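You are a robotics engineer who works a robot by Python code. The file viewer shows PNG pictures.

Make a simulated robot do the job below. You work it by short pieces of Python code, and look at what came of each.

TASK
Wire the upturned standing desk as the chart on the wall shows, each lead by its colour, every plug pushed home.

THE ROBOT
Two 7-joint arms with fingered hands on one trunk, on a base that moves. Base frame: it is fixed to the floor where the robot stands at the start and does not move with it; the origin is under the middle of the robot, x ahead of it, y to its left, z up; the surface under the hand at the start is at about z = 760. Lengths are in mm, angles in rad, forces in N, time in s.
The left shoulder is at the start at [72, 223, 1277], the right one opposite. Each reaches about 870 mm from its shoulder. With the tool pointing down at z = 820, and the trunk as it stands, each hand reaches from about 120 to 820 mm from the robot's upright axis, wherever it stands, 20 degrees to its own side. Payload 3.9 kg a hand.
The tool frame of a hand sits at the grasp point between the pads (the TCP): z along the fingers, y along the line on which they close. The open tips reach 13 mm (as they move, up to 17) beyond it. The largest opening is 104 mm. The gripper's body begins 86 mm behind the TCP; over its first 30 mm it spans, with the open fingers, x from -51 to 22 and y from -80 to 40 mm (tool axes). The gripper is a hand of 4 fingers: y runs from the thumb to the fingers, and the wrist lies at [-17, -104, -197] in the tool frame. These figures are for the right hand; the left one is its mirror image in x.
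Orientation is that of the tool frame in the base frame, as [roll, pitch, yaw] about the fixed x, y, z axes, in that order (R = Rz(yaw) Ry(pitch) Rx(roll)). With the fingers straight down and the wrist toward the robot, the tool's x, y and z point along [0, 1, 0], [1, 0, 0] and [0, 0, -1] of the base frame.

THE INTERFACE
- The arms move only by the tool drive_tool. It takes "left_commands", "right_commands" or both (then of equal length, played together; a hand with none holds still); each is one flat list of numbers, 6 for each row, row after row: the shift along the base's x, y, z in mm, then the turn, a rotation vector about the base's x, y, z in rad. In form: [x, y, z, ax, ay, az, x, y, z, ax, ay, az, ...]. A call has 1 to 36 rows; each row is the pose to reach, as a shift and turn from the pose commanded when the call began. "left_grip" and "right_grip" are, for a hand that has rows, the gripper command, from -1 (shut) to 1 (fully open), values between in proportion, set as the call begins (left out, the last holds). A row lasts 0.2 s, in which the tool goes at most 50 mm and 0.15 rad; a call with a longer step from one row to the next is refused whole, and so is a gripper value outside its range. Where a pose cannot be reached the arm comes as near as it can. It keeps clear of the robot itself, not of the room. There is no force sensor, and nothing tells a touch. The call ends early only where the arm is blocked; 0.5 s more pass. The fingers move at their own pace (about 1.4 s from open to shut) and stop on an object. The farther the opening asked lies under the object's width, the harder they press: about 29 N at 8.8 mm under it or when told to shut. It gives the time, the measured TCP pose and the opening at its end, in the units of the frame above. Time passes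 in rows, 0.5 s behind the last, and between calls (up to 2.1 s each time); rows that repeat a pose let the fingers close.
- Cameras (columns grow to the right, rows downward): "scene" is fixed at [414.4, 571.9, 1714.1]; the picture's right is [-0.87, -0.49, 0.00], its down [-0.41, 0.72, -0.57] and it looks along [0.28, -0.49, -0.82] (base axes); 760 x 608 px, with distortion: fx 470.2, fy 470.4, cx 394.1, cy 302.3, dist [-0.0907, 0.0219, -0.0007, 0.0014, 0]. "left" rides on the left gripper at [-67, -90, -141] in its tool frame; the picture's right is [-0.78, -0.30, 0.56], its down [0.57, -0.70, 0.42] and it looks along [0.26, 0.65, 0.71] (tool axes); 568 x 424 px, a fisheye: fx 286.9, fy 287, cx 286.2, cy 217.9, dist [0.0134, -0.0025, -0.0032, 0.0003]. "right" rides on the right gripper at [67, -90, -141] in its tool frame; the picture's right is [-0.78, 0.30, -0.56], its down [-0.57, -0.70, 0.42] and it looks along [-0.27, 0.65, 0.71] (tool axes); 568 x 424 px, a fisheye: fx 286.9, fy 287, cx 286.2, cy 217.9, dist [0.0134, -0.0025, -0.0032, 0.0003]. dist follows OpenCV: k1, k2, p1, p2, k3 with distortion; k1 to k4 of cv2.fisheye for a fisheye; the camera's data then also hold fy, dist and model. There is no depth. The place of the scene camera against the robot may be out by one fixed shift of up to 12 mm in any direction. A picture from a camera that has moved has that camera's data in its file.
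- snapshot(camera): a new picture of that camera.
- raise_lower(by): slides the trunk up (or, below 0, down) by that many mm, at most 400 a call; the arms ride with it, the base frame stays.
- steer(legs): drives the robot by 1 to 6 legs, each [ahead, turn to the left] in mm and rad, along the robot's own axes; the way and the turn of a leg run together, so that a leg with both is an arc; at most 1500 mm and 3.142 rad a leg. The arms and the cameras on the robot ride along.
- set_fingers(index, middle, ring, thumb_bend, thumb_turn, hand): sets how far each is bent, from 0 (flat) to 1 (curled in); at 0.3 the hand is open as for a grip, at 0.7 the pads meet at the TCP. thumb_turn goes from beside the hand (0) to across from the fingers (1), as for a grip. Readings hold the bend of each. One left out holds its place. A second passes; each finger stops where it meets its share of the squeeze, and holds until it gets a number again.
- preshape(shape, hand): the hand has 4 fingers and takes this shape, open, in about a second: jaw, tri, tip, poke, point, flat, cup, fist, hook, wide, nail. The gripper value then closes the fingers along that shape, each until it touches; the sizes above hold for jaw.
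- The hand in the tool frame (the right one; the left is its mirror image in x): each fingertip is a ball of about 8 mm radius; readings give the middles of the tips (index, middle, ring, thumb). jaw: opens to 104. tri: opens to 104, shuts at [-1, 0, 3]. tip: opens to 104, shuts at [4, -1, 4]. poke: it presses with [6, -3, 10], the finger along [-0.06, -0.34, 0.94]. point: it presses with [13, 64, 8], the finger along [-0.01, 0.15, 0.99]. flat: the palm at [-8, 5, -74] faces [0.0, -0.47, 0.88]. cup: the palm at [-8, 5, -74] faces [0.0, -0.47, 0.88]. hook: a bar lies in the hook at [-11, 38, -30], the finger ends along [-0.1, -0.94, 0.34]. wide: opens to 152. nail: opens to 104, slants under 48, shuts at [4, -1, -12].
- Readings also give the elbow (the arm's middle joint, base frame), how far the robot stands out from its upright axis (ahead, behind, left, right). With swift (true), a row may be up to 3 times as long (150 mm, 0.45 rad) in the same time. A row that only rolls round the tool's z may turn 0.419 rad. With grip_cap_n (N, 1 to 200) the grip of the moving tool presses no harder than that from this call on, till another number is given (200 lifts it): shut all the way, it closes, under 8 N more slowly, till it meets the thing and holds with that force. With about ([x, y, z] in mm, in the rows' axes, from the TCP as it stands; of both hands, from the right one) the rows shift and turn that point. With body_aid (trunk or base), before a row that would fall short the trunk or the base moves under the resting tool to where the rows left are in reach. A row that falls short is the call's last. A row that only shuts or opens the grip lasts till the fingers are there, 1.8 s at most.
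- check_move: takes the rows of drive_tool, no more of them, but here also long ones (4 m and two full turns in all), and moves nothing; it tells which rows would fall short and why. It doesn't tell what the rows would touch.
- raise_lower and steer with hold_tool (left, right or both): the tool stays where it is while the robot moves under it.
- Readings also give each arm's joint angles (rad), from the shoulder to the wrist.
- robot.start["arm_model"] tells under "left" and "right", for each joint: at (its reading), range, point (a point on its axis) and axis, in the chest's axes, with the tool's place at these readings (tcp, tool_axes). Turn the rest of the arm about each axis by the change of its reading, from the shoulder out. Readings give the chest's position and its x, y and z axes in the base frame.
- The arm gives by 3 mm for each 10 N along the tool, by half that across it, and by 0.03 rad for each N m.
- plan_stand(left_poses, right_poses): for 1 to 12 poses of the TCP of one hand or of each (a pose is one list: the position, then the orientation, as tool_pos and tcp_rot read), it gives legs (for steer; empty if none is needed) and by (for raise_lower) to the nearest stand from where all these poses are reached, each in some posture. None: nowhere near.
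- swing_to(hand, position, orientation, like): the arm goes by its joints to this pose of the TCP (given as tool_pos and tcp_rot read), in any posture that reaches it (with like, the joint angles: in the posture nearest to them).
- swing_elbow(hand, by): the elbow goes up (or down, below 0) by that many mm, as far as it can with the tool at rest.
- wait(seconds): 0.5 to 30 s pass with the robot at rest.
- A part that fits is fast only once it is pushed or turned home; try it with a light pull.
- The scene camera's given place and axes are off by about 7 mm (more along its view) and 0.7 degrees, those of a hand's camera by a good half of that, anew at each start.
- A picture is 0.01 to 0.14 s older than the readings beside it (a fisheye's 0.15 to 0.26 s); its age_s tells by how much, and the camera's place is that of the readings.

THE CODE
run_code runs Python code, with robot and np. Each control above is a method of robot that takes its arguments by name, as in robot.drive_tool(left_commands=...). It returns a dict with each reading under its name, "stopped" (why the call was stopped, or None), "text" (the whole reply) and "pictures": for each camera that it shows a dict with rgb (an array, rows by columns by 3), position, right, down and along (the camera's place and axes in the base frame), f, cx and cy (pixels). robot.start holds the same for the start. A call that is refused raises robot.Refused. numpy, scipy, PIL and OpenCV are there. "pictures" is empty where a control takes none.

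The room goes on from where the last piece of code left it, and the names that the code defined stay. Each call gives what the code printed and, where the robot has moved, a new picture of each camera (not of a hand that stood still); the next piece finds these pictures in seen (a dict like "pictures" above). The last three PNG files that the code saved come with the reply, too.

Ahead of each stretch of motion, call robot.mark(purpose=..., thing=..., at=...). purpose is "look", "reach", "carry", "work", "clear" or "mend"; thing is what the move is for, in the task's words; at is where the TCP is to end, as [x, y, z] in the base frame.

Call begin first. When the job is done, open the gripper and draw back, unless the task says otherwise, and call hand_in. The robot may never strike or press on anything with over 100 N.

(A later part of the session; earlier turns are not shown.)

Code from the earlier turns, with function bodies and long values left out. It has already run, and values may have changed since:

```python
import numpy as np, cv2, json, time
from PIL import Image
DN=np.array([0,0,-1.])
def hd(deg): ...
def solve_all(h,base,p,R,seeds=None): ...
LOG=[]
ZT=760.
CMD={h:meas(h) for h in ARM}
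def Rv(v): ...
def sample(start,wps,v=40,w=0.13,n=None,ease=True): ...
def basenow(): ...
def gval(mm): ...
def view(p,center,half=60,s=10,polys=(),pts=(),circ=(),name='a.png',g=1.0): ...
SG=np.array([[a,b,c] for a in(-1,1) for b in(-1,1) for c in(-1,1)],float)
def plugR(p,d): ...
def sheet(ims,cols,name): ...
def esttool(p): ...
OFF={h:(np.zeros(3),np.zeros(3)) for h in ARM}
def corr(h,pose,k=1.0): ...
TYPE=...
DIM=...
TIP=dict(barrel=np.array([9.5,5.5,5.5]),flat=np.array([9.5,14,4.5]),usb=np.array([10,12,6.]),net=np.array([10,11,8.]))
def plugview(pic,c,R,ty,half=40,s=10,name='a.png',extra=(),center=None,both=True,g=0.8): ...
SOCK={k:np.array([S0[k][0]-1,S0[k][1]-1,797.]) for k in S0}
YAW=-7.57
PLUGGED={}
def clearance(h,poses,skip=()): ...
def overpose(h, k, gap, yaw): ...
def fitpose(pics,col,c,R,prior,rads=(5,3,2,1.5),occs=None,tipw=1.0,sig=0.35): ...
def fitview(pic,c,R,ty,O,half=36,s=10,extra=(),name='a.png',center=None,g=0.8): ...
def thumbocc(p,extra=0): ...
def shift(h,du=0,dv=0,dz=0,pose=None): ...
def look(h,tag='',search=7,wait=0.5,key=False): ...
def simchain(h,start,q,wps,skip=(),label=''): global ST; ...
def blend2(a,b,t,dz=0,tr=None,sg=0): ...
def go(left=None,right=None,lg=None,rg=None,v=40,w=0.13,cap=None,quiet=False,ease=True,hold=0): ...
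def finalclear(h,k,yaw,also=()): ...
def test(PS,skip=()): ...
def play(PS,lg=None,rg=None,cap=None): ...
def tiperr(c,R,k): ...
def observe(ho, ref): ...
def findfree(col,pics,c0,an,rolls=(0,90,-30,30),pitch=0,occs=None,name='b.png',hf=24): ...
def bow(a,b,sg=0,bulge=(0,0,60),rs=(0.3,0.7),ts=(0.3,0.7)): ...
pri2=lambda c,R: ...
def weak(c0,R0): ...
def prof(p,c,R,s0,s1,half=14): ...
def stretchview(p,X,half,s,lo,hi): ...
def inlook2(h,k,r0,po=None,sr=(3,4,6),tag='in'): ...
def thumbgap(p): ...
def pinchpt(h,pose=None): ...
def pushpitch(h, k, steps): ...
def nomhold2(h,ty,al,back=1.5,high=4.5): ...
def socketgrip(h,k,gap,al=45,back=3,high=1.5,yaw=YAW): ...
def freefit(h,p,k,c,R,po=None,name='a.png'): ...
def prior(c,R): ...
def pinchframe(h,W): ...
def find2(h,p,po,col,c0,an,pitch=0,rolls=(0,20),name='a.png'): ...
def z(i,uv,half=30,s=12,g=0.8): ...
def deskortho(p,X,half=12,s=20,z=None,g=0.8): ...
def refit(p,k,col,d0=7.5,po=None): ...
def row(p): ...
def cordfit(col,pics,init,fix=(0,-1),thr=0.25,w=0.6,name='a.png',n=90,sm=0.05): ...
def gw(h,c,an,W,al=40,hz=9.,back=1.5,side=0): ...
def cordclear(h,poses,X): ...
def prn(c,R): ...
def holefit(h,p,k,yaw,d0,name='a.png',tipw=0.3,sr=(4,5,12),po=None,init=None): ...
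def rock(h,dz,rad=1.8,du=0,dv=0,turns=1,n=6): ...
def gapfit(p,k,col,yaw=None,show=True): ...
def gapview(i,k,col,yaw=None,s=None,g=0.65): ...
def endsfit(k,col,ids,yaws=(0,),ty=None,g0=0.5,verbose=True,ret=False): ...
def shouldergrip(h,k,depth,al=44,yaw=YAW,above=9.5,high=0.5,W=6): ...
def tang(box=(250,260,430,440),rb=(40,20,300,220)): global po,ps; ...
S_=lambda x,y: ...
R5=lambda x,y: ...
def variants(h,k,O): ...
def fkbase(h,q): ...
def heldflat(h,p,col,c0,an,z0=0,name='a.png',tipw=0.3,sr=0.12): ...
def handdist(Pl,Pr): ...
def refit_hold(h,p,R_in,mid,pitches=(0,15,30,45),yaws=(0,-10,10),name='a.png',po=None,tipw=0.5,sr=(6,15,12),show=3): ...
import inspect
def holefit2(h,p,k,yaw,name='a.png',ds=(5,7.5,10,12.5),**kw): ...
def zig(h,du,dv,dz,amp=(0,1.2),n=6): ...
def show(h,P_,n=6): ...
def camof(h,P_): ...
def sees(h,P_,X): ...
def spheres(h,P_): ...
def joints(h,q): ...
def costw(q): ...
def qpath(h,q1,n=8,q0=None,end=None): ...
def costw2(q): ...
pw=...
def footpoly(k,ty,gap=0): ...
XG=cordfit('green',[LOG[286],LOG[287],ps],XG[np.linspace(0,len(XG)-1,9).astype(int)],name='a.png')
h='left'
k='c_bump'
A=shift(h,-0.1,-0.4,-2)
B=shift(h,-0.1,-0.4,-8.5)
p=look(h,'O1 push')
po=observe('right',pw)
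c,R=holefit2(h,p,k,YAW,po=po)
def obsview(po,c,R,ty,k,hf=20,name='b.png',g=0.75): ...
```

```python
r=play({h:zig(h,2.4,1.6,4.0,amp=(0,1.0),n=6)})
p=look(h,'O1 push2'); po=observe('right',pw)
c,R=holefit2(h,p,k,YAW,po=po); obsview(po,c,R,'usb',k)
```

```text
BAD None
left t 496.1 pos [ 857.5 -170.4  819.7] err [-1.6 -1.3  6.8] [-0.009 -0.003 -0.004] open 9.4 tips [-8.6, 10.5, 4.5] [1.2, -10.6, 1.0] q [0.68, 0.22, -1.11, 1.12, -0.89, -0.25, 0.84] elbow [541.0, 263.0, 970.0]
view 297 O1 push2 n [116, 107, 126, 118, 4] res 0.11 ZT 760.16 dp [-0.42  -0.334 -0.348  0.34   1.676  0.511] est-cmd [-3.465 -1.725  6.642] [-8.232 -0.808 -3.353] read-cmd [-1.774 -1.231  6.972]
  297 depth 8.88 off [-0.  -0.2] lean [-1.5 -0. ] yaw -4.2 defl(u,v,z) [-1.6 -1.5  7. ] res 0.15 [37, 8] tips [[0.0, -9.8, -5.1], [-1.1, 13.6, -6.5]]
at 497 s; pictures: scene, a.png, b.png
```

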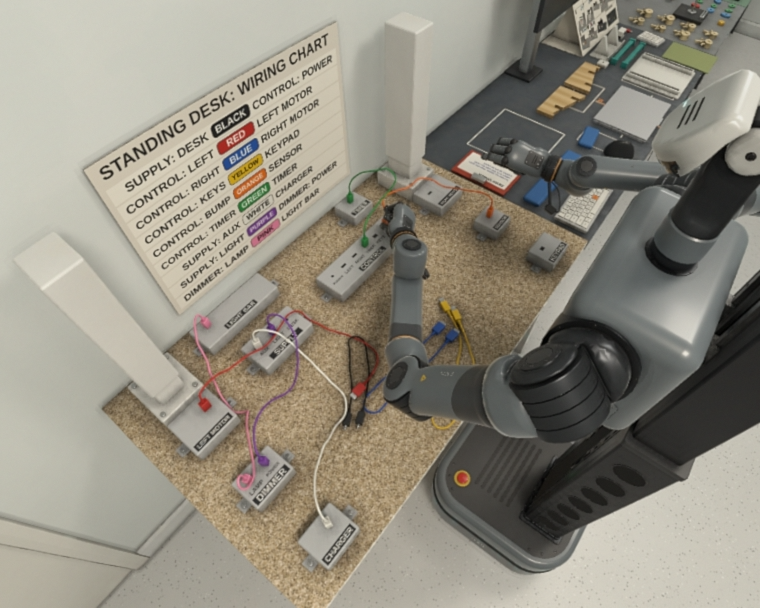

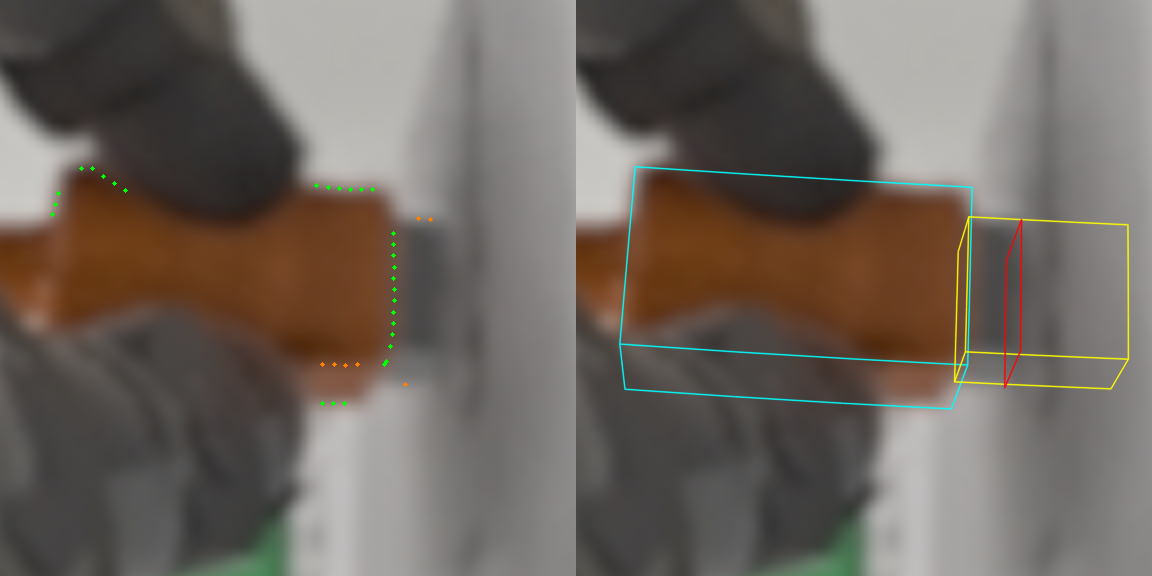

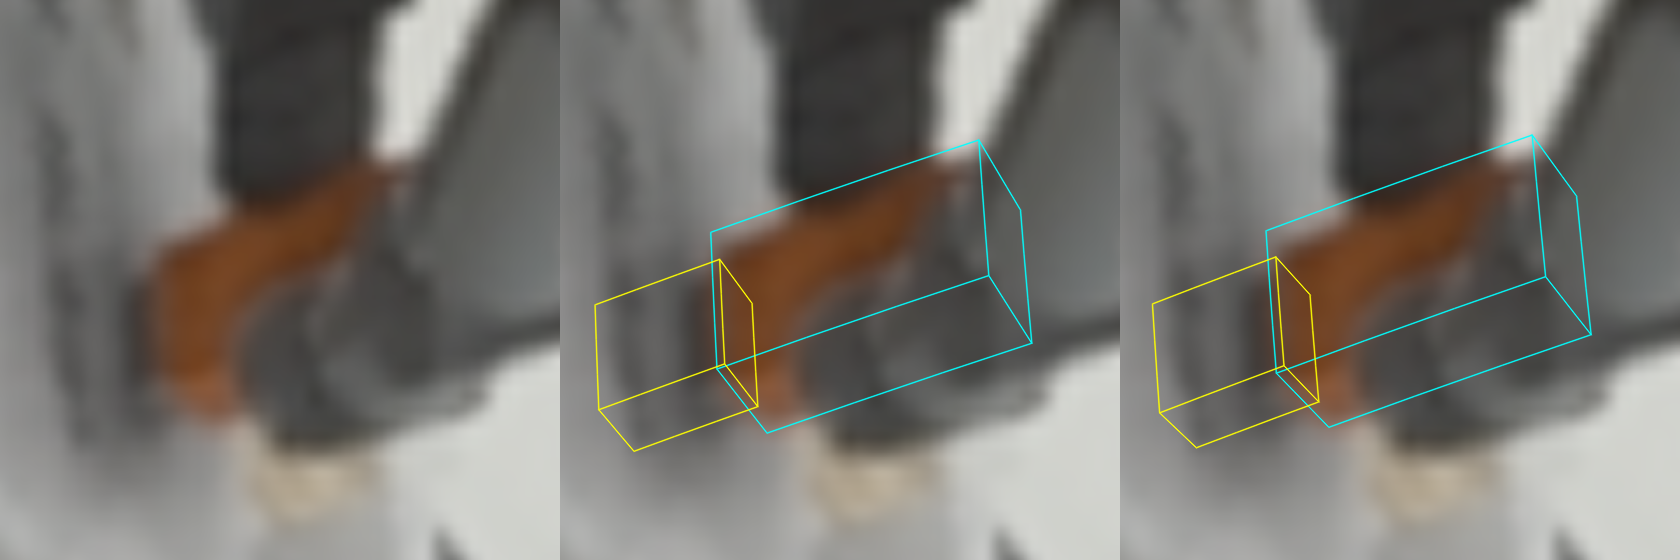

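```python
t_,R_=esttool(p); clearance(h,[(t_-[0,0,4.5],R_)],skip=('c_bump',))
r=play({h:zig(h,-0.3,0.3,4.5,amp=(0.7,0.5),n=6)})
p=look(h,'O1 push3'); po=observe('right',pw)
c,R=holefit2(h,p,k,YAW,po=po)
```

```text
clear: [('thumbIP', (9.5, 'control', 0)), ('idxDIP', (19.9, 'control', 0)), ('thumbbase', (25.4, 'control', 0)), ('idxPIP', (36.2, 'control', 0)), ('wrist5', (37.6, 'desk', 0))]
 ik: maxerr 0.0 0.000 minmargin 0.62 qend [ 0.672  0.217 -1.098  1.111 -0.918 -0.235  0.85 ] elbow [536. 261. 966.]
BAD None
left t 498.3 pos [ 857.6 -171.9  815.5] err [-1.2 -3.2  7.1] [-0.009 -0.003 -0.005] open 8.1 tips [-8.6, 10.5, 4.5] [1.0, -10.8, 2.1] q [0.66, 0.21, -1.09, 1.1, -0.93, -0.23, 0.85] elbow [538.0, 260.0, 963.0]
view 299 O1 push3 n [113, 107, 124, 118, 4] res 0.10 ZT 760.17 dp [-0.943  0.632 -0.108  1.723  0.395  0.717] est-cmd [-2.689 -1.863  6.874] [-7.624 -2.383 -3.845] read-cmd [-1.216 -3.168  6.972]
Traceback (most recent call last):
  File "code369", line 4, in <module>
    c,R=holefit2(h,p,k,YAW,po=po)
        ~~~~~~~~^^^^^^^^^^^^^^^^^
  File "code346", line 8, in holefit2
    with contextlib.redirect_stdout(buf): c,R=holefit(h,p,k,yaw,d0,name=None,tipw=0,**kw)
                                              ~~~~~~~^^^^^^^^^^^^^^^^^^^^^^^^^^^^^^^^^^^^
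  File "code279", line 11, in holefit
    (c,R),inf=fitpose(P,col,*((c0,R0) if init is None else init),prior,rads=(5,3,2,1.5),occs=oc,tipw=tipw)
              ~~~~~~~^^^^^^^^^^^^^^^^^^^^^^^^^^^^^^^^^^^^^^^^^^^^^^^^^^^^^^^^^^^^^^^^^^^^^^^^^^^^^^^^^^^^^
  File "code31", line 84, in fitpose
    return un(v),dict(O=O,res=np.median(np.abs(np.concatenate(ed(v)))),n=[len(a[1]) for a in A],sdtip=np.sqrt(np.diag(Jt@C@Jt.T)),sdrot=np.degrees(np.sqrt(np.diag(C))[3:]),v=v)
                                               ~~~~~~~~~~~~~~^^^^^^^
ValueError: need at least one array to concatenate
at 499 s; pictures: scene, left
```

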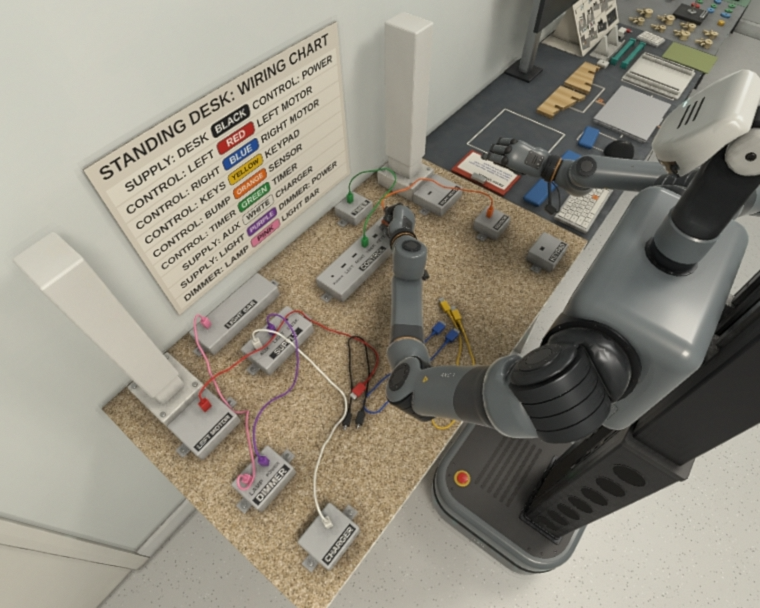

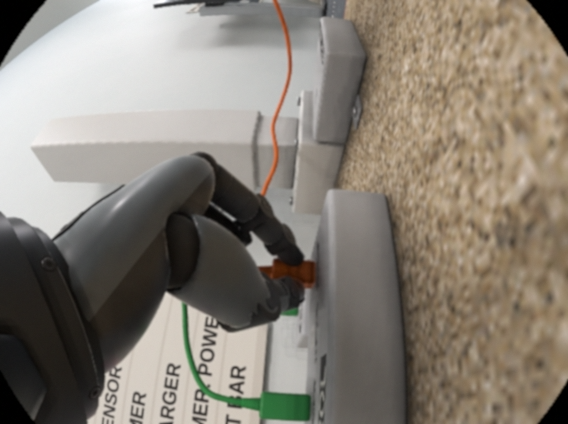

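```python
src=inspect.getsource(holefit2).replace('except np.linalg.LinAlgError','except Exception'); exec(src)
c,R=holefit2(h,p,k,YAW,ds=(11,12.5,13),po=po)
```

```text
299 depth 13.13 off [-0.2 -0.3] lean [-2.5 -0.4] yaw -1.2 defl(u,v,z) [-0.8 -3.3  7. ] res 0.26 [32, 9] tips [[0.2, -9.4, -5.4], [-1.1, 14.0, -5.6]]
at 499 s; pictures: a.png
```

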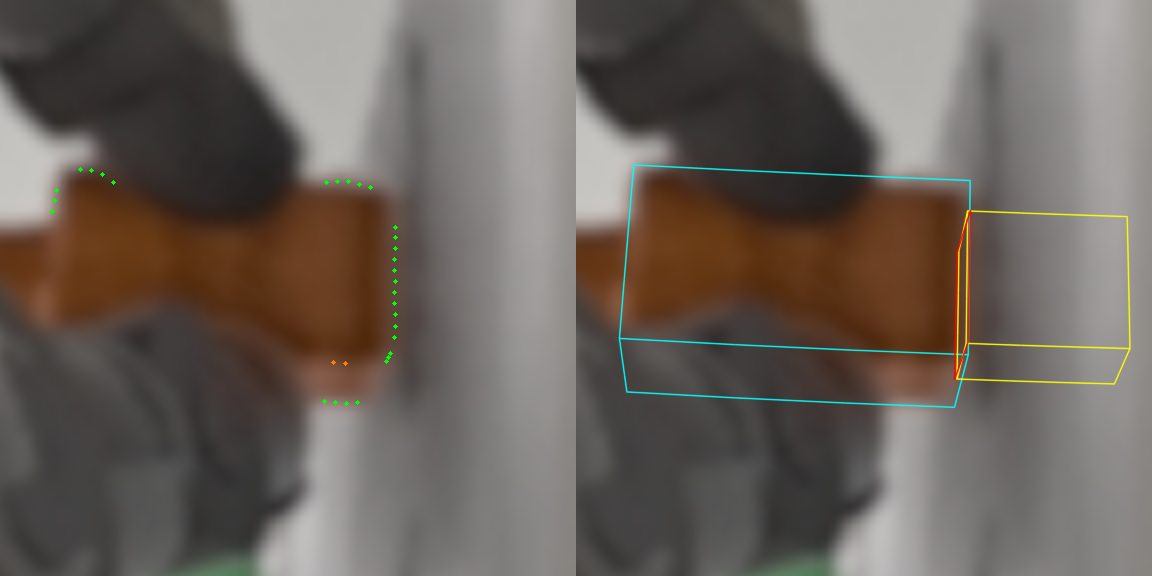

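```python
PLUGGED['c_bump']='orange'
A=shift(h,0,0,-1.5); B=shift(h,-0.6,-2.8,6.5)
r=play({h:[A,A,blend2(A,B,0.6),B]})
C=shift(h,-22,2,5,B); Dd=shift(h,-62,8,16,B)
robot.mark(purpose='clear',thing='orange plug in CONTROL: BUMP',at=Dd[0].tolist())
r=go(left=[shift(h,-1,0,1.5)],lg=gval(25),hold=1,cap=16)
ps_=sample(CMD[h],[C,Dd],v=25); cordclear(h,ps_,XG)
if test({h:ps_},skip=('c_bump',)):
    r=play({h:ps_}); p=look(h,'after bump'); po=observe('right',pw)
    c,R,inf=endsfit('c_bump','orange',[p['id'],po['id']],ret=True)
    im1,_=view(p,SOCK['c_bump']+[0,0,14],30,9,name=None,g=0.8)
    im2,_=view(p,SOCK['c_bump']+[0,0,14],30,9,polys=[(footpoly('c_bump','usb'),(0,255,255)),(footpoly('c_bump','usb',27.2),(0,255,255))],name=None,g=0.8)
    sheet([im1,im2],2,'b.png')
```

```text
left t 499.8 pos [ 855.5 -172.2  816.7] err [-2.4 -0.8  1.8] [-0.002  0.    -0.001] open 9.2 tips [-8.0, 9.1, 2.9] [0.4, -11.9, 2.0] q [0.69, 0.22, -1.12, 1.12, -0.88, -0.25, 0.83] elbow [541.0, 262.0, 966.0]
left t 500.7 pos [ 856.8 -170.1  816.4] err [-0.1  1.2 -0. ] [ 0.001  0.003 -0.   ] open 18.6 tips [-8.0, 13.6, 2.7] [0.2, -16.7, 1.9] q [0.69, 0.23, -1.13, 1.13, -0.86, -0.26, 0.83] elbow [543.0, 262.0, 971.0]
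 cord clearance [('ringPIP', (33, 0)), ('midPIP', (50, 0)), ('thumbIP', (53, 0)), ('thumb', (55, 0)), ('ringK', (59, 0))]
left
 clear: [('thumbIP', (14.9, 'control', 0)), ('idxDIP', (24.8, 'control', 0)), ('thumbbase', (40.6, 'control', 0)), ('idxPIP', (40.6, 'control', 0)), ('wrist5', (43.7, 'desk', 0))]
 ik: maxerr 0.0 0.000 minmargin 0.68 qend [ 0.652  0.373 -1.258  1.443 -0.715 -0.465  0.725] elbow [538. 306. 970.]
  3 rows; every row is in reach
left t 501.9 pos [ 797.9 -154.3  832. ] err [0.5 1.  1.1] [-0.001  0.001  0.003] open 23.3 tips [-10.1, 20.1, 3.4] [1.1, -20.9, 3.1] q [0.65, 0.38, -1.26, 1.45, -0.71, -0.47, 0.72] elbow [536.0, 310.0, 968.0]
view 301 after bump n [185, 188, 202, 161, 4] res 0.18 ZT 760.17 dp [ 0.078  0.436 -0.46   0.827  1.077 -0.621] est-cmd [-0.548  1.96   0.318] [-0.017  2.537 -0.13 ] read-cmd [0.253 1.131 1.272]
c_bump centre h 14.13 gap 0.53 yaw -0 lean [-1.4 -0.6] res 0.10
    view 301  bottom - top 27.72 (5)
    view 302  bottom 1.06 (4) top 27.72 (2)
at 502 s; pictures: scene, left, b.png
```

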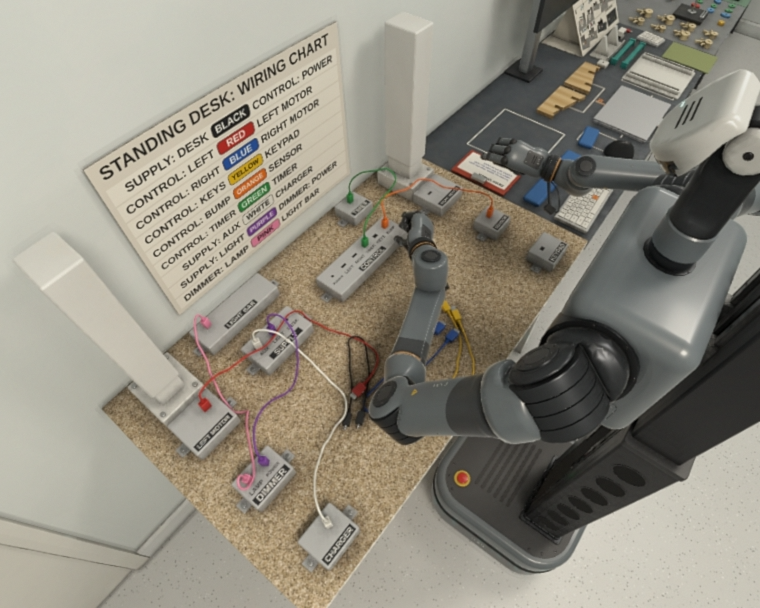

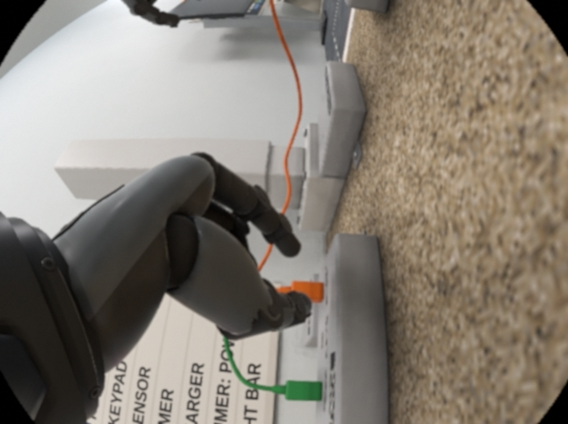

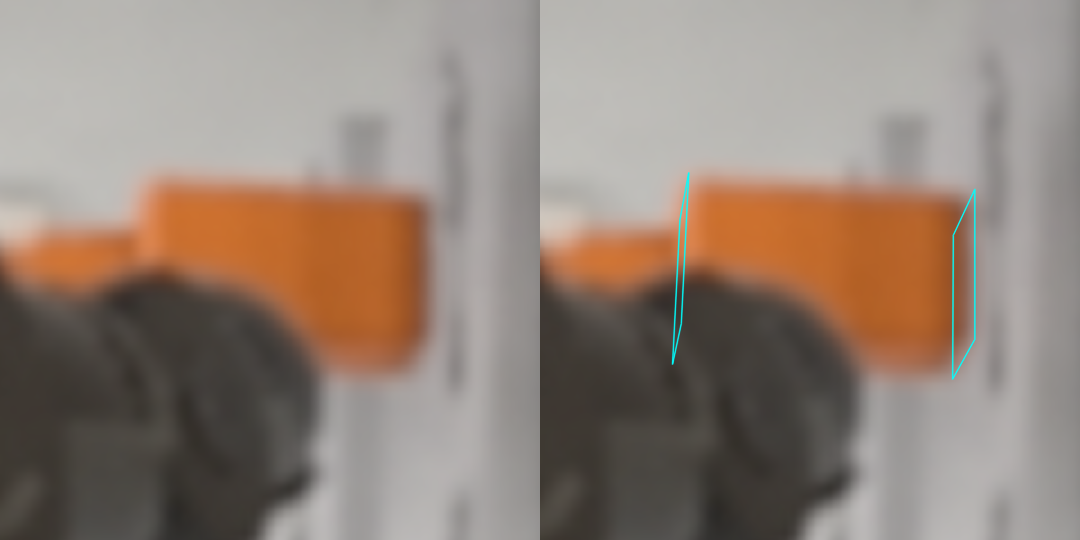

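```python
pics=[LOG[i] for i in (287,269,268,288)]
print([(q['id'],q['cam']) for q in pics])
Y1,RY1=findfree('yellow',pics[:3],[616,-48,ZT+6.4],-38,rolls=(0,90),name='a.png')
Y2,RY2=findfree('yellow',pics[1:3],[580,-38,ZT+6.4],-40,rolls=(0,90),name='b.png')
print((Y2-Y1)@RY1)
```

```text
[(287, 'left'), (269, 'right'), (268, 'right'), (288, 'scene')]
yellow 0 [616.6 -47.2 767. ] h 6.8 yaw -35.8 pitch -1.9 roll 4.0 res 0.21 [30, 73, 69]
yellow 90 [616.2 -47.9 768.6] h 8.4 yaw -35.9 pitch -1.0 roll 85.8 res 0.26 [32, 67, 62]
yellow 0 [591.4 -49.8 781.1] h 20.9 yaw -40.8 pitch -8.3 roll -20.1 res 0.43 [60, 54]
yellow 90 [587.6 -46.1 771.3] h 11.2 yaw -38.0 pitch -11.8 roll 97.8 res 0.23 [38, 36]
[-24.328  15.794  -4.627]
at 502 s; pictures: a.png, b.png
```

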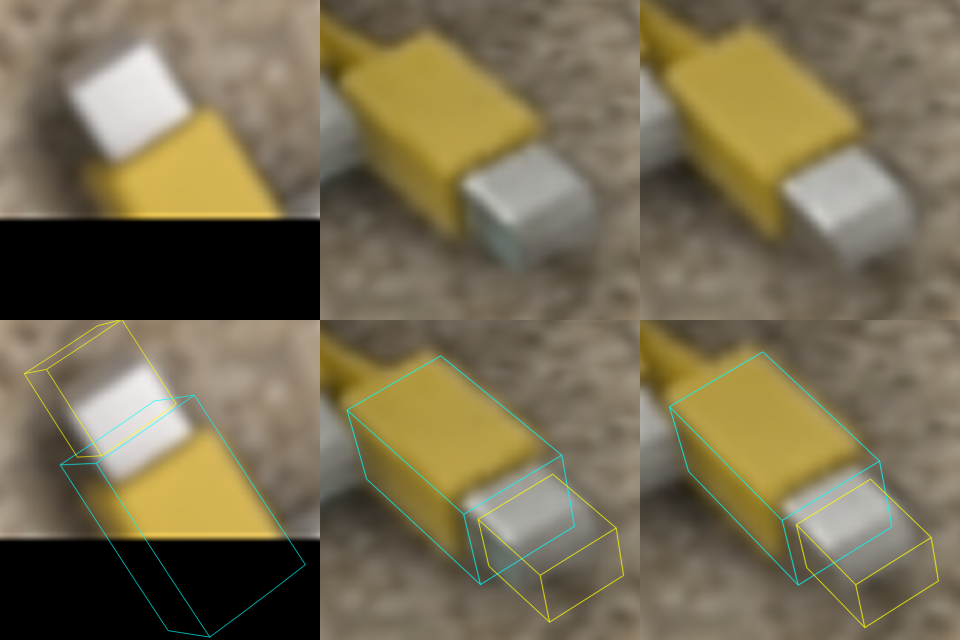

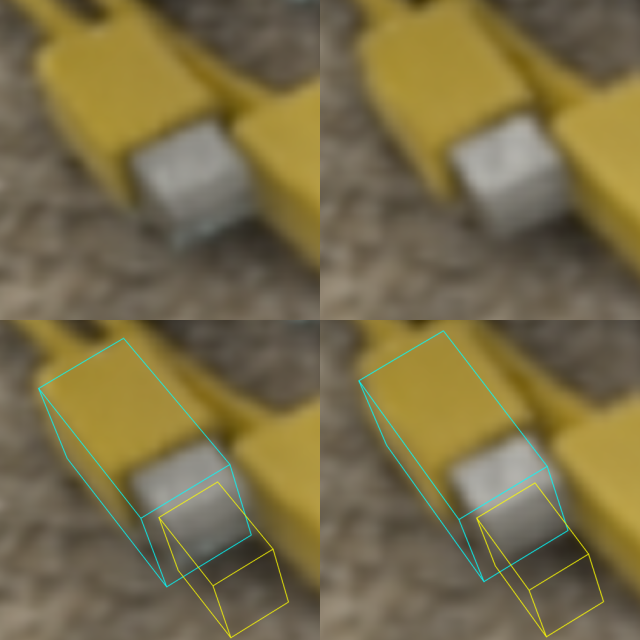

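```python
def findflat(col,pics,c0,an,ds=(-8,-4,0,4),ws=(0,),roll=0,name='a.png',occs=None,hf=24,tipw=0.5,sr=0.08,z0=0):
    ty=TYPE[col]; out=[]
    for d_ in ds:
      for w_ in ws:
        R0=plugR(hd(an),DN)@Rv([np.radians(roll),0,0]); cc=np.array([c0[0],c0[1],ZT+z0+(DIM[ty][2] if roll==0 else DIM[ty][1])/2])+hd(an)*d_+hd(an+90)*w_
        pri=lambda c,R: np.r_[((c+(SG*(DIM[ty]/2-0.5))@R.T)[:,2].min()-0.5-ZT-z0)/0.4,R[2,0]/0.04,R[2,1 if roll==0 else 2]/sr]
        try: (c,R),inf=fitpose(pics,col,cc,R0,pri,rads=(4,3,2,1.5),occs=occs,tipw=tipw)
        except Exception: continue
        out.append((inf['res']/sum(inf['n'])**2,c,R,inf))
    out.sort(key=lambda t:t[0])
    for s,c,R,inf in out[:3]: prn(c,R); print('    res %.2f'%inf['res'],inf['n'])
    _,c,R,inf=out[0]
    if name:
        ims=[]
        for q in pics:
            f_=int(np.clip(hf*260/np.linalg.norm(c-q['position'])*q['f']/287,12,45)); ims.append(cv2.resize(np.vstack(np.hsplit(plugview(q,c,R,ty,f_,12,name=None,g=0.8),2)),(320,640),interpolation=cv2.INTER_AREA))
        sheet(ims,len(ims),name)
    return c,R
Y1,RY1=findflat('yellow',pics[:3],[616,-48],-36)
Y2,RY2=findflat('yellow',pics[1:3],[580,-38],-40,name='b.png')
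print((Y2-Y1)@RY1)
```

```text
[616.6 -47.2   6.8] yaw -36.4 pitch -0.5 roll 3.5
    res 0.20 [30, 76, 72]
[613.9 -45.    6.6] yaw -38.6 pitch 2.3 roll 3.4
    res 0.24 [31, 83, 76]
[613.1 -44.3   6.6] yaw -38.8 pitch 2.3 roll 3.4
    res 0.30 [24, 83, 72]
[578.5 -33.5   8.6] yaw -44.5 pitch -4.3 roll -10.7
    res 0.25 [56, 50]
[578.7 -33.7   8.8] yaw -44.6 pitch -4.3 roll -11.9
    res 0.27 [57, 49]
[578.7 -33.7   8.8] yaw -44.6 pitch -4.3 roll -11.9
    res 0.27 [57, 49]
[-38.747  11.465  -2.167]
at 502 s; pictures: a.png, b.png
```

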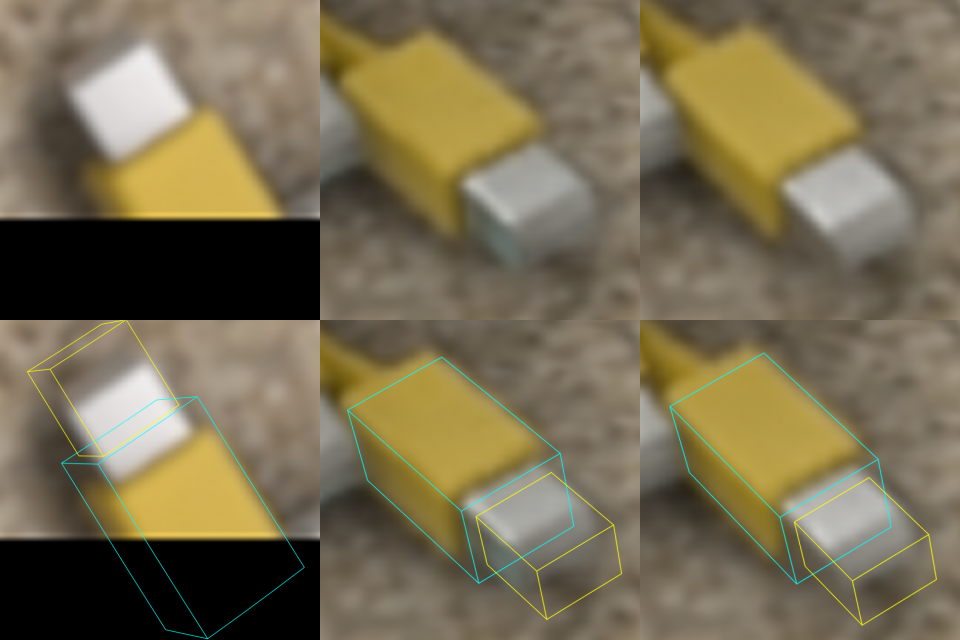

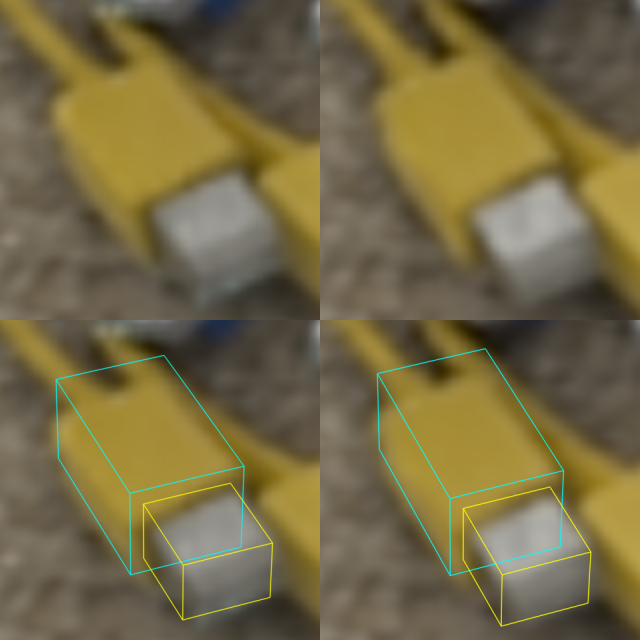

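```python
h='left'; Y1=np.array([613.3,-44.5,ZT+6.4]); anY=-38.7; b=basenow()
G=gw(h,Y1,anY,15,39,9,back=-8); H=(G[0]+[0,0,26],G[1])
print(np.round(ST['left_joint angles'],2)); show(h,H)
def flippath(h,T,qT,ts=(0.2,0.4,0.6,0.8),lift=70,pw_=1.0,bul=(0,0,0),q0=None,start=None):
    q0=np.array(ST[h+'_joint angles']) if q0 is None else q0; a=start or CMD[h]; W=[]
    for t in ts:
        R_=fkbase(h,q0*(1-t)+qT*t)[1]; s=t**pw_; W.append((a[0]*(1-s)+T[0]*s+(np.array([0,0,lift])+bul)*(1-(2*t-1)**2),R_))
    return W+[T]
S=solve_all(h,b,*H); q0=np.array(ST['left_joint angles'])
qT=min((s[1] for s in S if s[0]>0.2),key=lambda q:np.abs(q-q0).sum()); print(qT.round(2))
W=flippath(h,H,qT,lift=60); ps_=sample(CMD[h],W); test({h:ps_}); print(min(handdist(x,CMD['right']) for x in ps_))
print('direct'); 
for sg in (1,-1):
    W2=bow(CMD[h],H,sg,(0,0,60))+[H]; ps2=sample(CMD[h],W2); test({h:ps2})
```

```text
[ 0.65  0.38 -1.26  1.45 -0.71 -0.47  0.72]
  m 0.39 [ 1.61  0.08 -1.9   1.72 -2.15  1.61  0.55] elbow [ 618.  142. 1176.] wrist [460. -66. 954.]
  m 0.34 [ 1.57  0.13 -2.07  2.03  0.91 -1.67 -2.28] elbow [ 625.  162. 1165.] wrist [460. -66. 954.]
  m 0.30 [-0.29 -0.1  -0.92  2.03  2.14  1.58 -1.01] elbow [268. 225. 903.] wrist [460. -66. 954.]
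  m 0.22 [-0.35 -0.18 -1.05  1.69 -1.14 -1.49  2.44] elbow [249. 202. 913.] wrist [460. -66. 954.]
[-0.35 -0.18 -1.05  1.69 -1.14 -1.49  2.44]
left
 clear: [('ringPIP', (29.7, 'desk', 22)), ('idxDIP', (36.1, 'desk', 22)), ('midPIP', (39.3, 'desk', 22)), ('thumbIP', (45.5, 'control', 0)), ('idxPIP', (49.6, 'desk', 22))]
 ik: maxerr 0.0 0.000 minmargin 0.23 qend [-0.336 -0.171 -1.057  1.688 -1.118 -1.506  2.445] elbow [253. 205. 911.]
  23 rows; every row is in reach
186.77700891197298
direct
left
 clear: [('ringPIP', (29.7, 'desk', 28)), ('idxDIP', (36.1, 'desk', 28)), ('midPIP', (39.3, 'desk', 28)), ('thumbIP', (43.3, 'control', 0)), ('idxPIP', (49.6, 'desk', 28))]
 ik: maxerr 0.0 0.000 minmargin 0.03 qend [ 2.144 -0.241 -2.172  1.663 -1.642  1.117  0.717] elbow [ 533.   41. 1271.]
  29 rows; every row is in reach
left
 clear: [('ringPIP', (29.7, 'desk', 22)), ('idxDIP', (36.1, 'desk', 22)), ('midPIP', (39.3, 'desk', 22)), ('thumbIP', (45.0, 'control', 0)), ('idxPIP', (49.6, 'desk', 22))]
 ik: maxerr 0.0 0.000 minmargin 0.23 qend [-0.337 -0.171 -1.056  1.688 -1.118 -1.505  2.445] elbow [253. 205. 911.]
  23 rows; every row is in reach
at 502 s; pictures: scene
```

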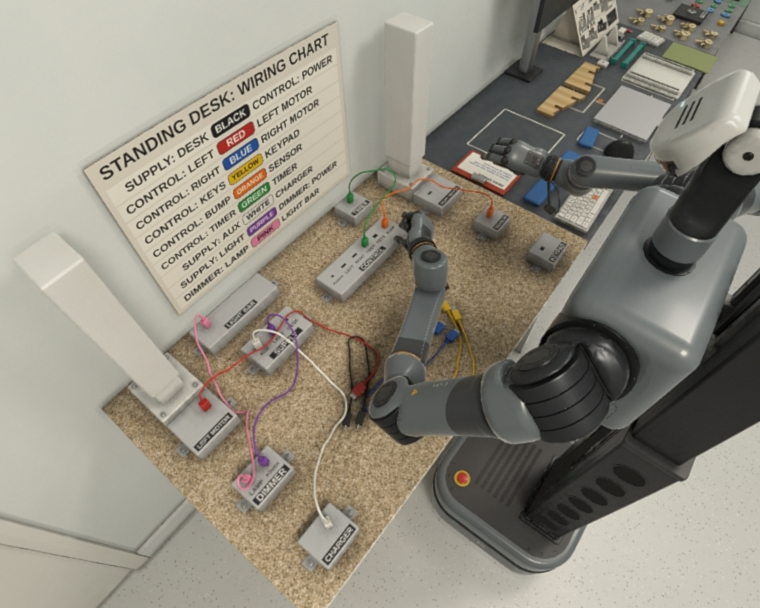

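```python
robot.mark(purpose='reach',thing='yellow plug',at=G[0].tolist())
r=play({h:ps_},lg=gval(24)); p=look(h,'hover Y1')
Y1,RY1=findflat('yellow',[p],Y1,anY,ds=(-3,0,3),occs=[thumbocc(p)],name=None)
t_,Rt=esttool(p); T=t_+np.array(p['r'][h+'_fingertips'])@Rt.T; print(((T[[0,3]]-Y1)@RY1).round(1))
Y2,RY2=findflat('yellow',[p,LOG[268]],[582,-37],-41,ds=(-3,0,3),occs=[thumbocc(p),None],name=None,sr=0.2); print((Y2-Y1)@RY1)
plugview(p,Y1,RY1,'usb',55,6,name='a.png');
```

```text
left t 507.4 pos [614.9 -44.5 795.5] err [-0.5  1.3  0.2] [0.003 0.001 0.003] open 22.3 tips [-7.5, 18.7, 3.6] [1.1, -20.9, 3.1] q [-0.11, -0.03, -1.16, 1.72, -0.89, -1.7, 2.57] elbow [311.0, 242.0, 895.0]
view 303 hover Y1 n [120, 69, 66, 111, 84, 89, 9, 7, 10, 4] res 0.18 ZT 760.17 dp [ 0.384 -0.556 -0.568  1.298 -0.531  0.29 ] est-cmd [-0.202  0.582  0.134] [2.105 0.223 1.727] read-cmd [-0.246  0.85   0.38 ]
[612.3 -43.7   6.4] yaw -35.9 pitch -0.0 roll -0.1
    res 0.15 [42]
[612.3 -43.7   6.4] yaw -35.6 pitch -0.0 roll -0.1
    res 0.16 [42]
[612.3 -43.7   6.4] yaw -35.5 pitch -0.2 roll 0.0
    res 0.19 [43]
[[  7.3 -20.5 -27.8]
 [  8.8  20.  -29. ]]
[578.6 -32.1   8.7] yaw -40.7 pitch -0.9 roll -18.6
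    res 0.41 [55]
[577.2 -31.4   8.3] yaw -45.6 pitch -0.8 roll -16.1
    res 0.42 [52]
[578.6 -33.2   9.1] yaw -45.1 pitch -4.1 roll -15.5
    res 0.41 [50]
[-34.124  10.392  -2.241]
at 508 s; pictures: scene, left, a.png
```

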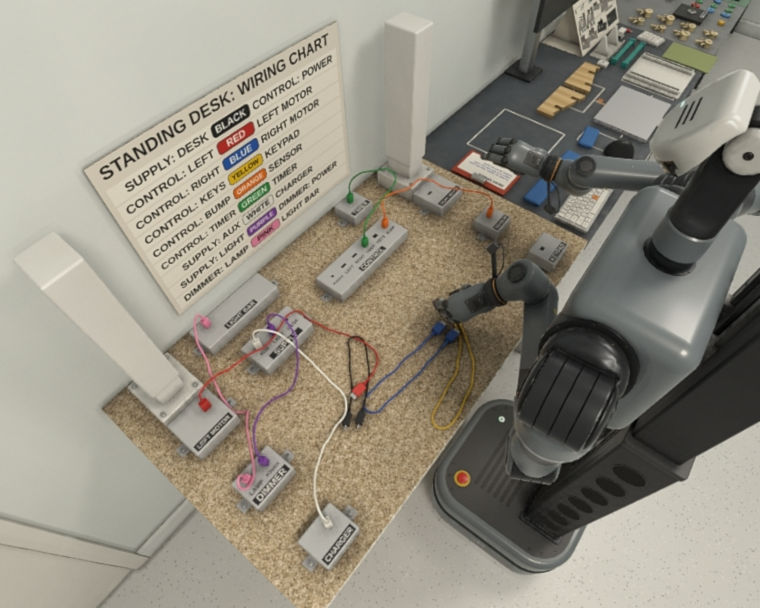

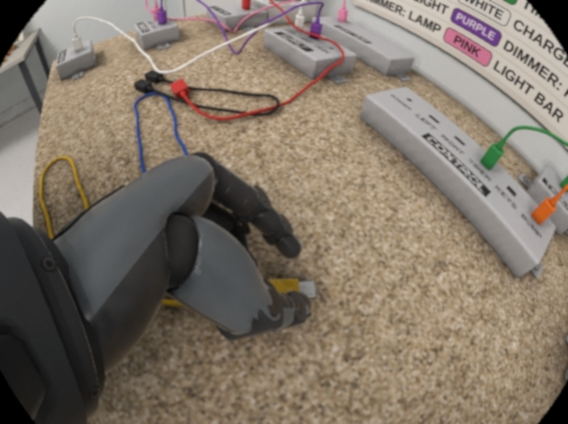

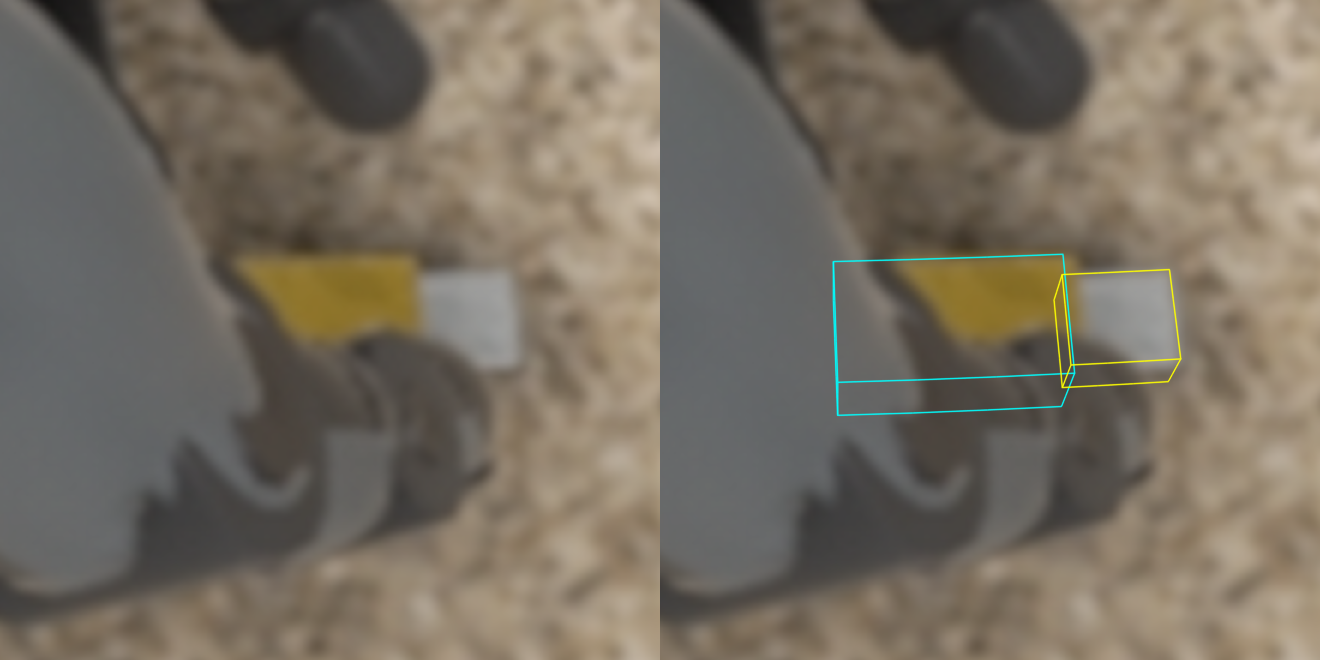

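```python
print(OFF[h])
Y1=np.array([613.3,-44.5,ZT+6.4]); anY=-37.5
G1=corr(h,gw(h,Y1,anY,15,39,11,back=-5,side=0.8)); G2=corr(h,gw(h,Y1,anY,15,39,8.5,back=2.5,side=0.8))
r=play({h:[blend2(CMD[h],G1,0.55),G1,blend2(G1,G2,0.6,-1),G2]}); p=look(h,'at Y1')
c,R=findflat('yellow',[p],Y1,anY,ds=(-2,0,2),occs=[thumbocc(p)],name=None)
t_,Rt=esttool(p); T=t_+np.array(p['r'][h+'_fingertips'])@Rt.T; print(((T[[0,3]]-c)@R).round(1))
plugview(p,c,R,'usb',55,6,name='a.png');
```

```text
(array([-0.202,  0.582,  0.134]), array([0.002, 0.   , 0.002]))
left t 509.1 pos [608.  -39.6 771.4] err [ 0.2 -0.2  2.7] [ 0.004 -0.003 -0.003] open 22.9 tips [-7.6, 18.1, 3.1] [0.2, -20.7, 2.6] q [-0.14, -0.01, -1.17, 1.68, -0.91, -1.66, 2.63] elbow [306.0, 244.0, 895.0]
view 304 at Y1 n [100, 69, 110, 66, 55, 84, 4, 5, 6] res 0.17 ZT 760.16 dp [ 0.973 -0.078 -0.163  0.394  0.025  1.562] est-cmd [-0.085 -1.111  2.426] [ 5.94  -3.89  -1.979] read-cmd [-0.133 -0.44   2.715]
[611.9 -44.6   6.8] yaw -37.2 pitch 1.2 roll -1.8
    res 0.11 [95]
[611.9 -44.6   6.8] yaw -37.2 pitch 1.2 roll -1.8
    res 0.11 [95]
[611.9 -44.6   6.8] yaw -37.2 pitch 1.2 roll -1.8
    res 0.11 [95]
[[ -1.1 -21.2  -3.8]
 [  0.9  19.1  -4.5]]
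at 510 s; pictures: scene, left, a.png
```

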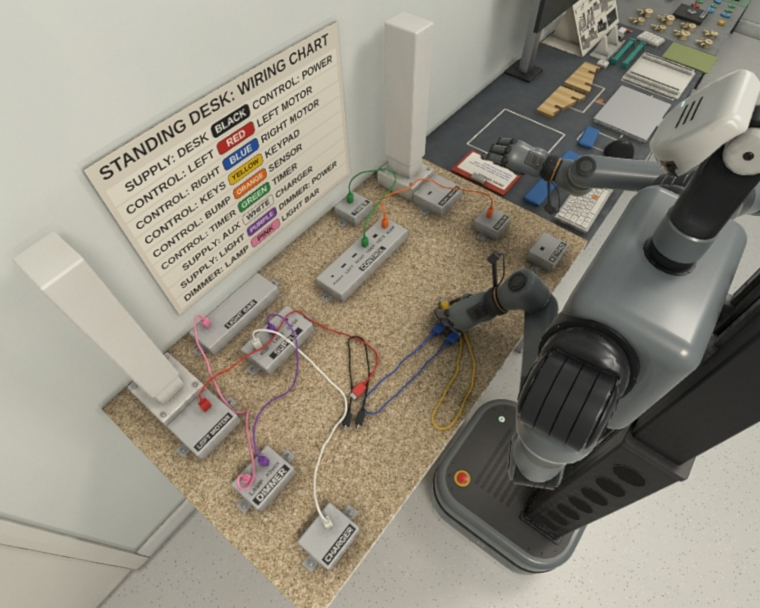

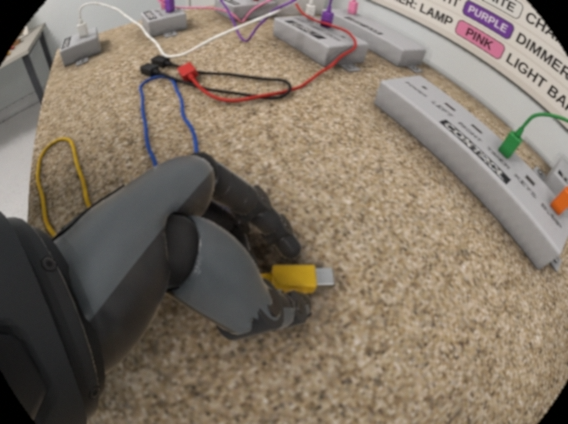

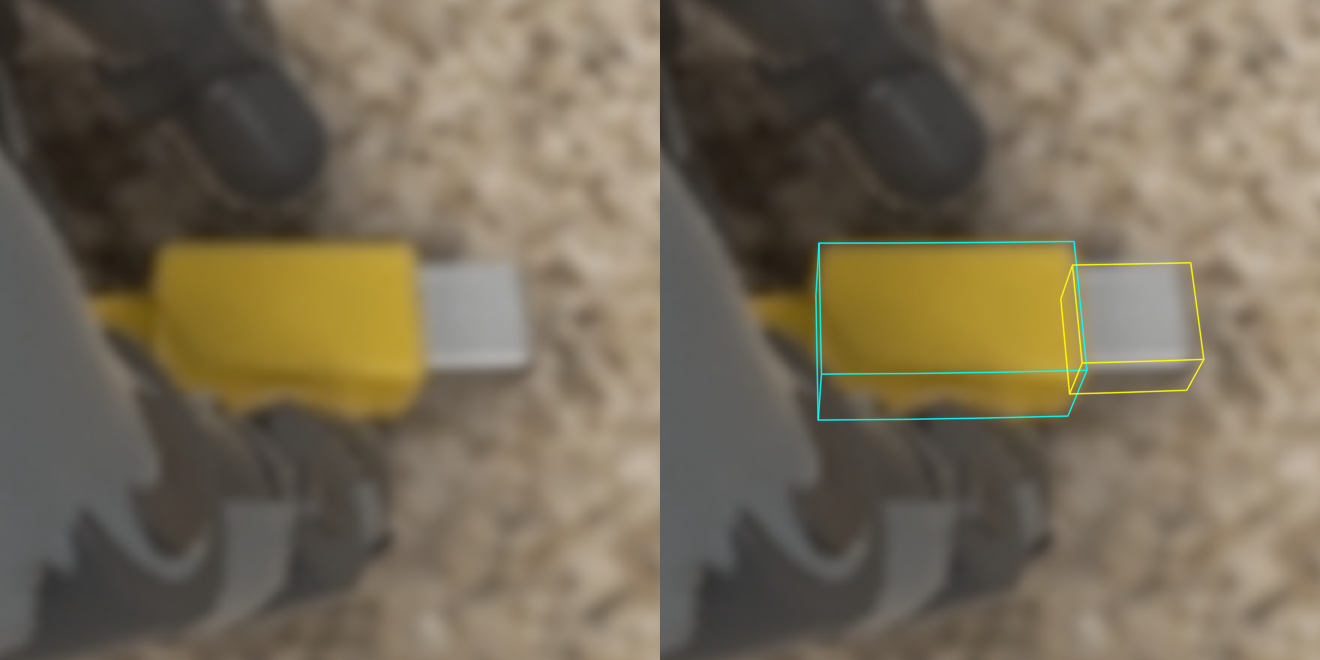

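```python
Y1=c.copy(); anY=-37.2
G3=gw(h,Y1,anY,15,42.5,8.5,back=2.0,side=0.3); G3=(G3[0]-[-0.2,0.6,0.15],G3[1])
r=go(left=[G3],lg=-1,cap=16,hold=2); p=look(h,'closed Y1')
c,R=heldflat(h,p,'yellow',Y1,anY)
O=overpose(h,'c_keys',10,YAW); print(O[1][:,2].round(2)); finalclear(h,'c_keys',YAW)
```

```text
left t 510.7 pos [605.9 -41.  770.7] err [-0.6 -0.8  2.4] [-0.001 -0.001 -0.002] open 12.4 tips [-7.5, 12.3, 3.7] [-0.1, -13.7, 2.8] q [-0.15, 0.02, -1.18, 1.68, -0.93, -1.62, 2.7] elbow [302.0, 252.0, 891.0]
view 305 closed Y1 n [102, 68, 113, 69, 61, 86, 9, 6, 9, 5] res 0.16 ZT 760.15 dp [ 1.094 -0.361 -0.251  1.718  2.096  0.181] est-cmd [-0.2   -1.14   2.752] [-3.547 -2.706 -0.603] read-cmd [-0.456 -0.984  2.874]
[611.1 -43.9   6.8] yaw -38.4 pitch 1.3 roll 2.2
0.17844351420941826 [65]
in hand [-1.268  0.246  6.712] tips in plug frame [ -0.677 -12.321  -4.109] [ 0.327 13.629 -5.029]
pinch in plug frame [-0.175  0.654 -4.569]
[ 0.74 -0.12 -0.66]
left c_keys -7.57 [('idxDIP|c_bump', 0.4), ('idxDIP|cord c_bump', 6.0), ('thumb|c_timer', 11.3), ('thumbIP|c_timer', 11.9)] cam [705.  49.] 45 | ik [(0.67, [0.6, 0.27, -1.04, 1.34, -0.24, -0.39, 0.13])]
at 511 s; pictures: scene, left, a.png
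```

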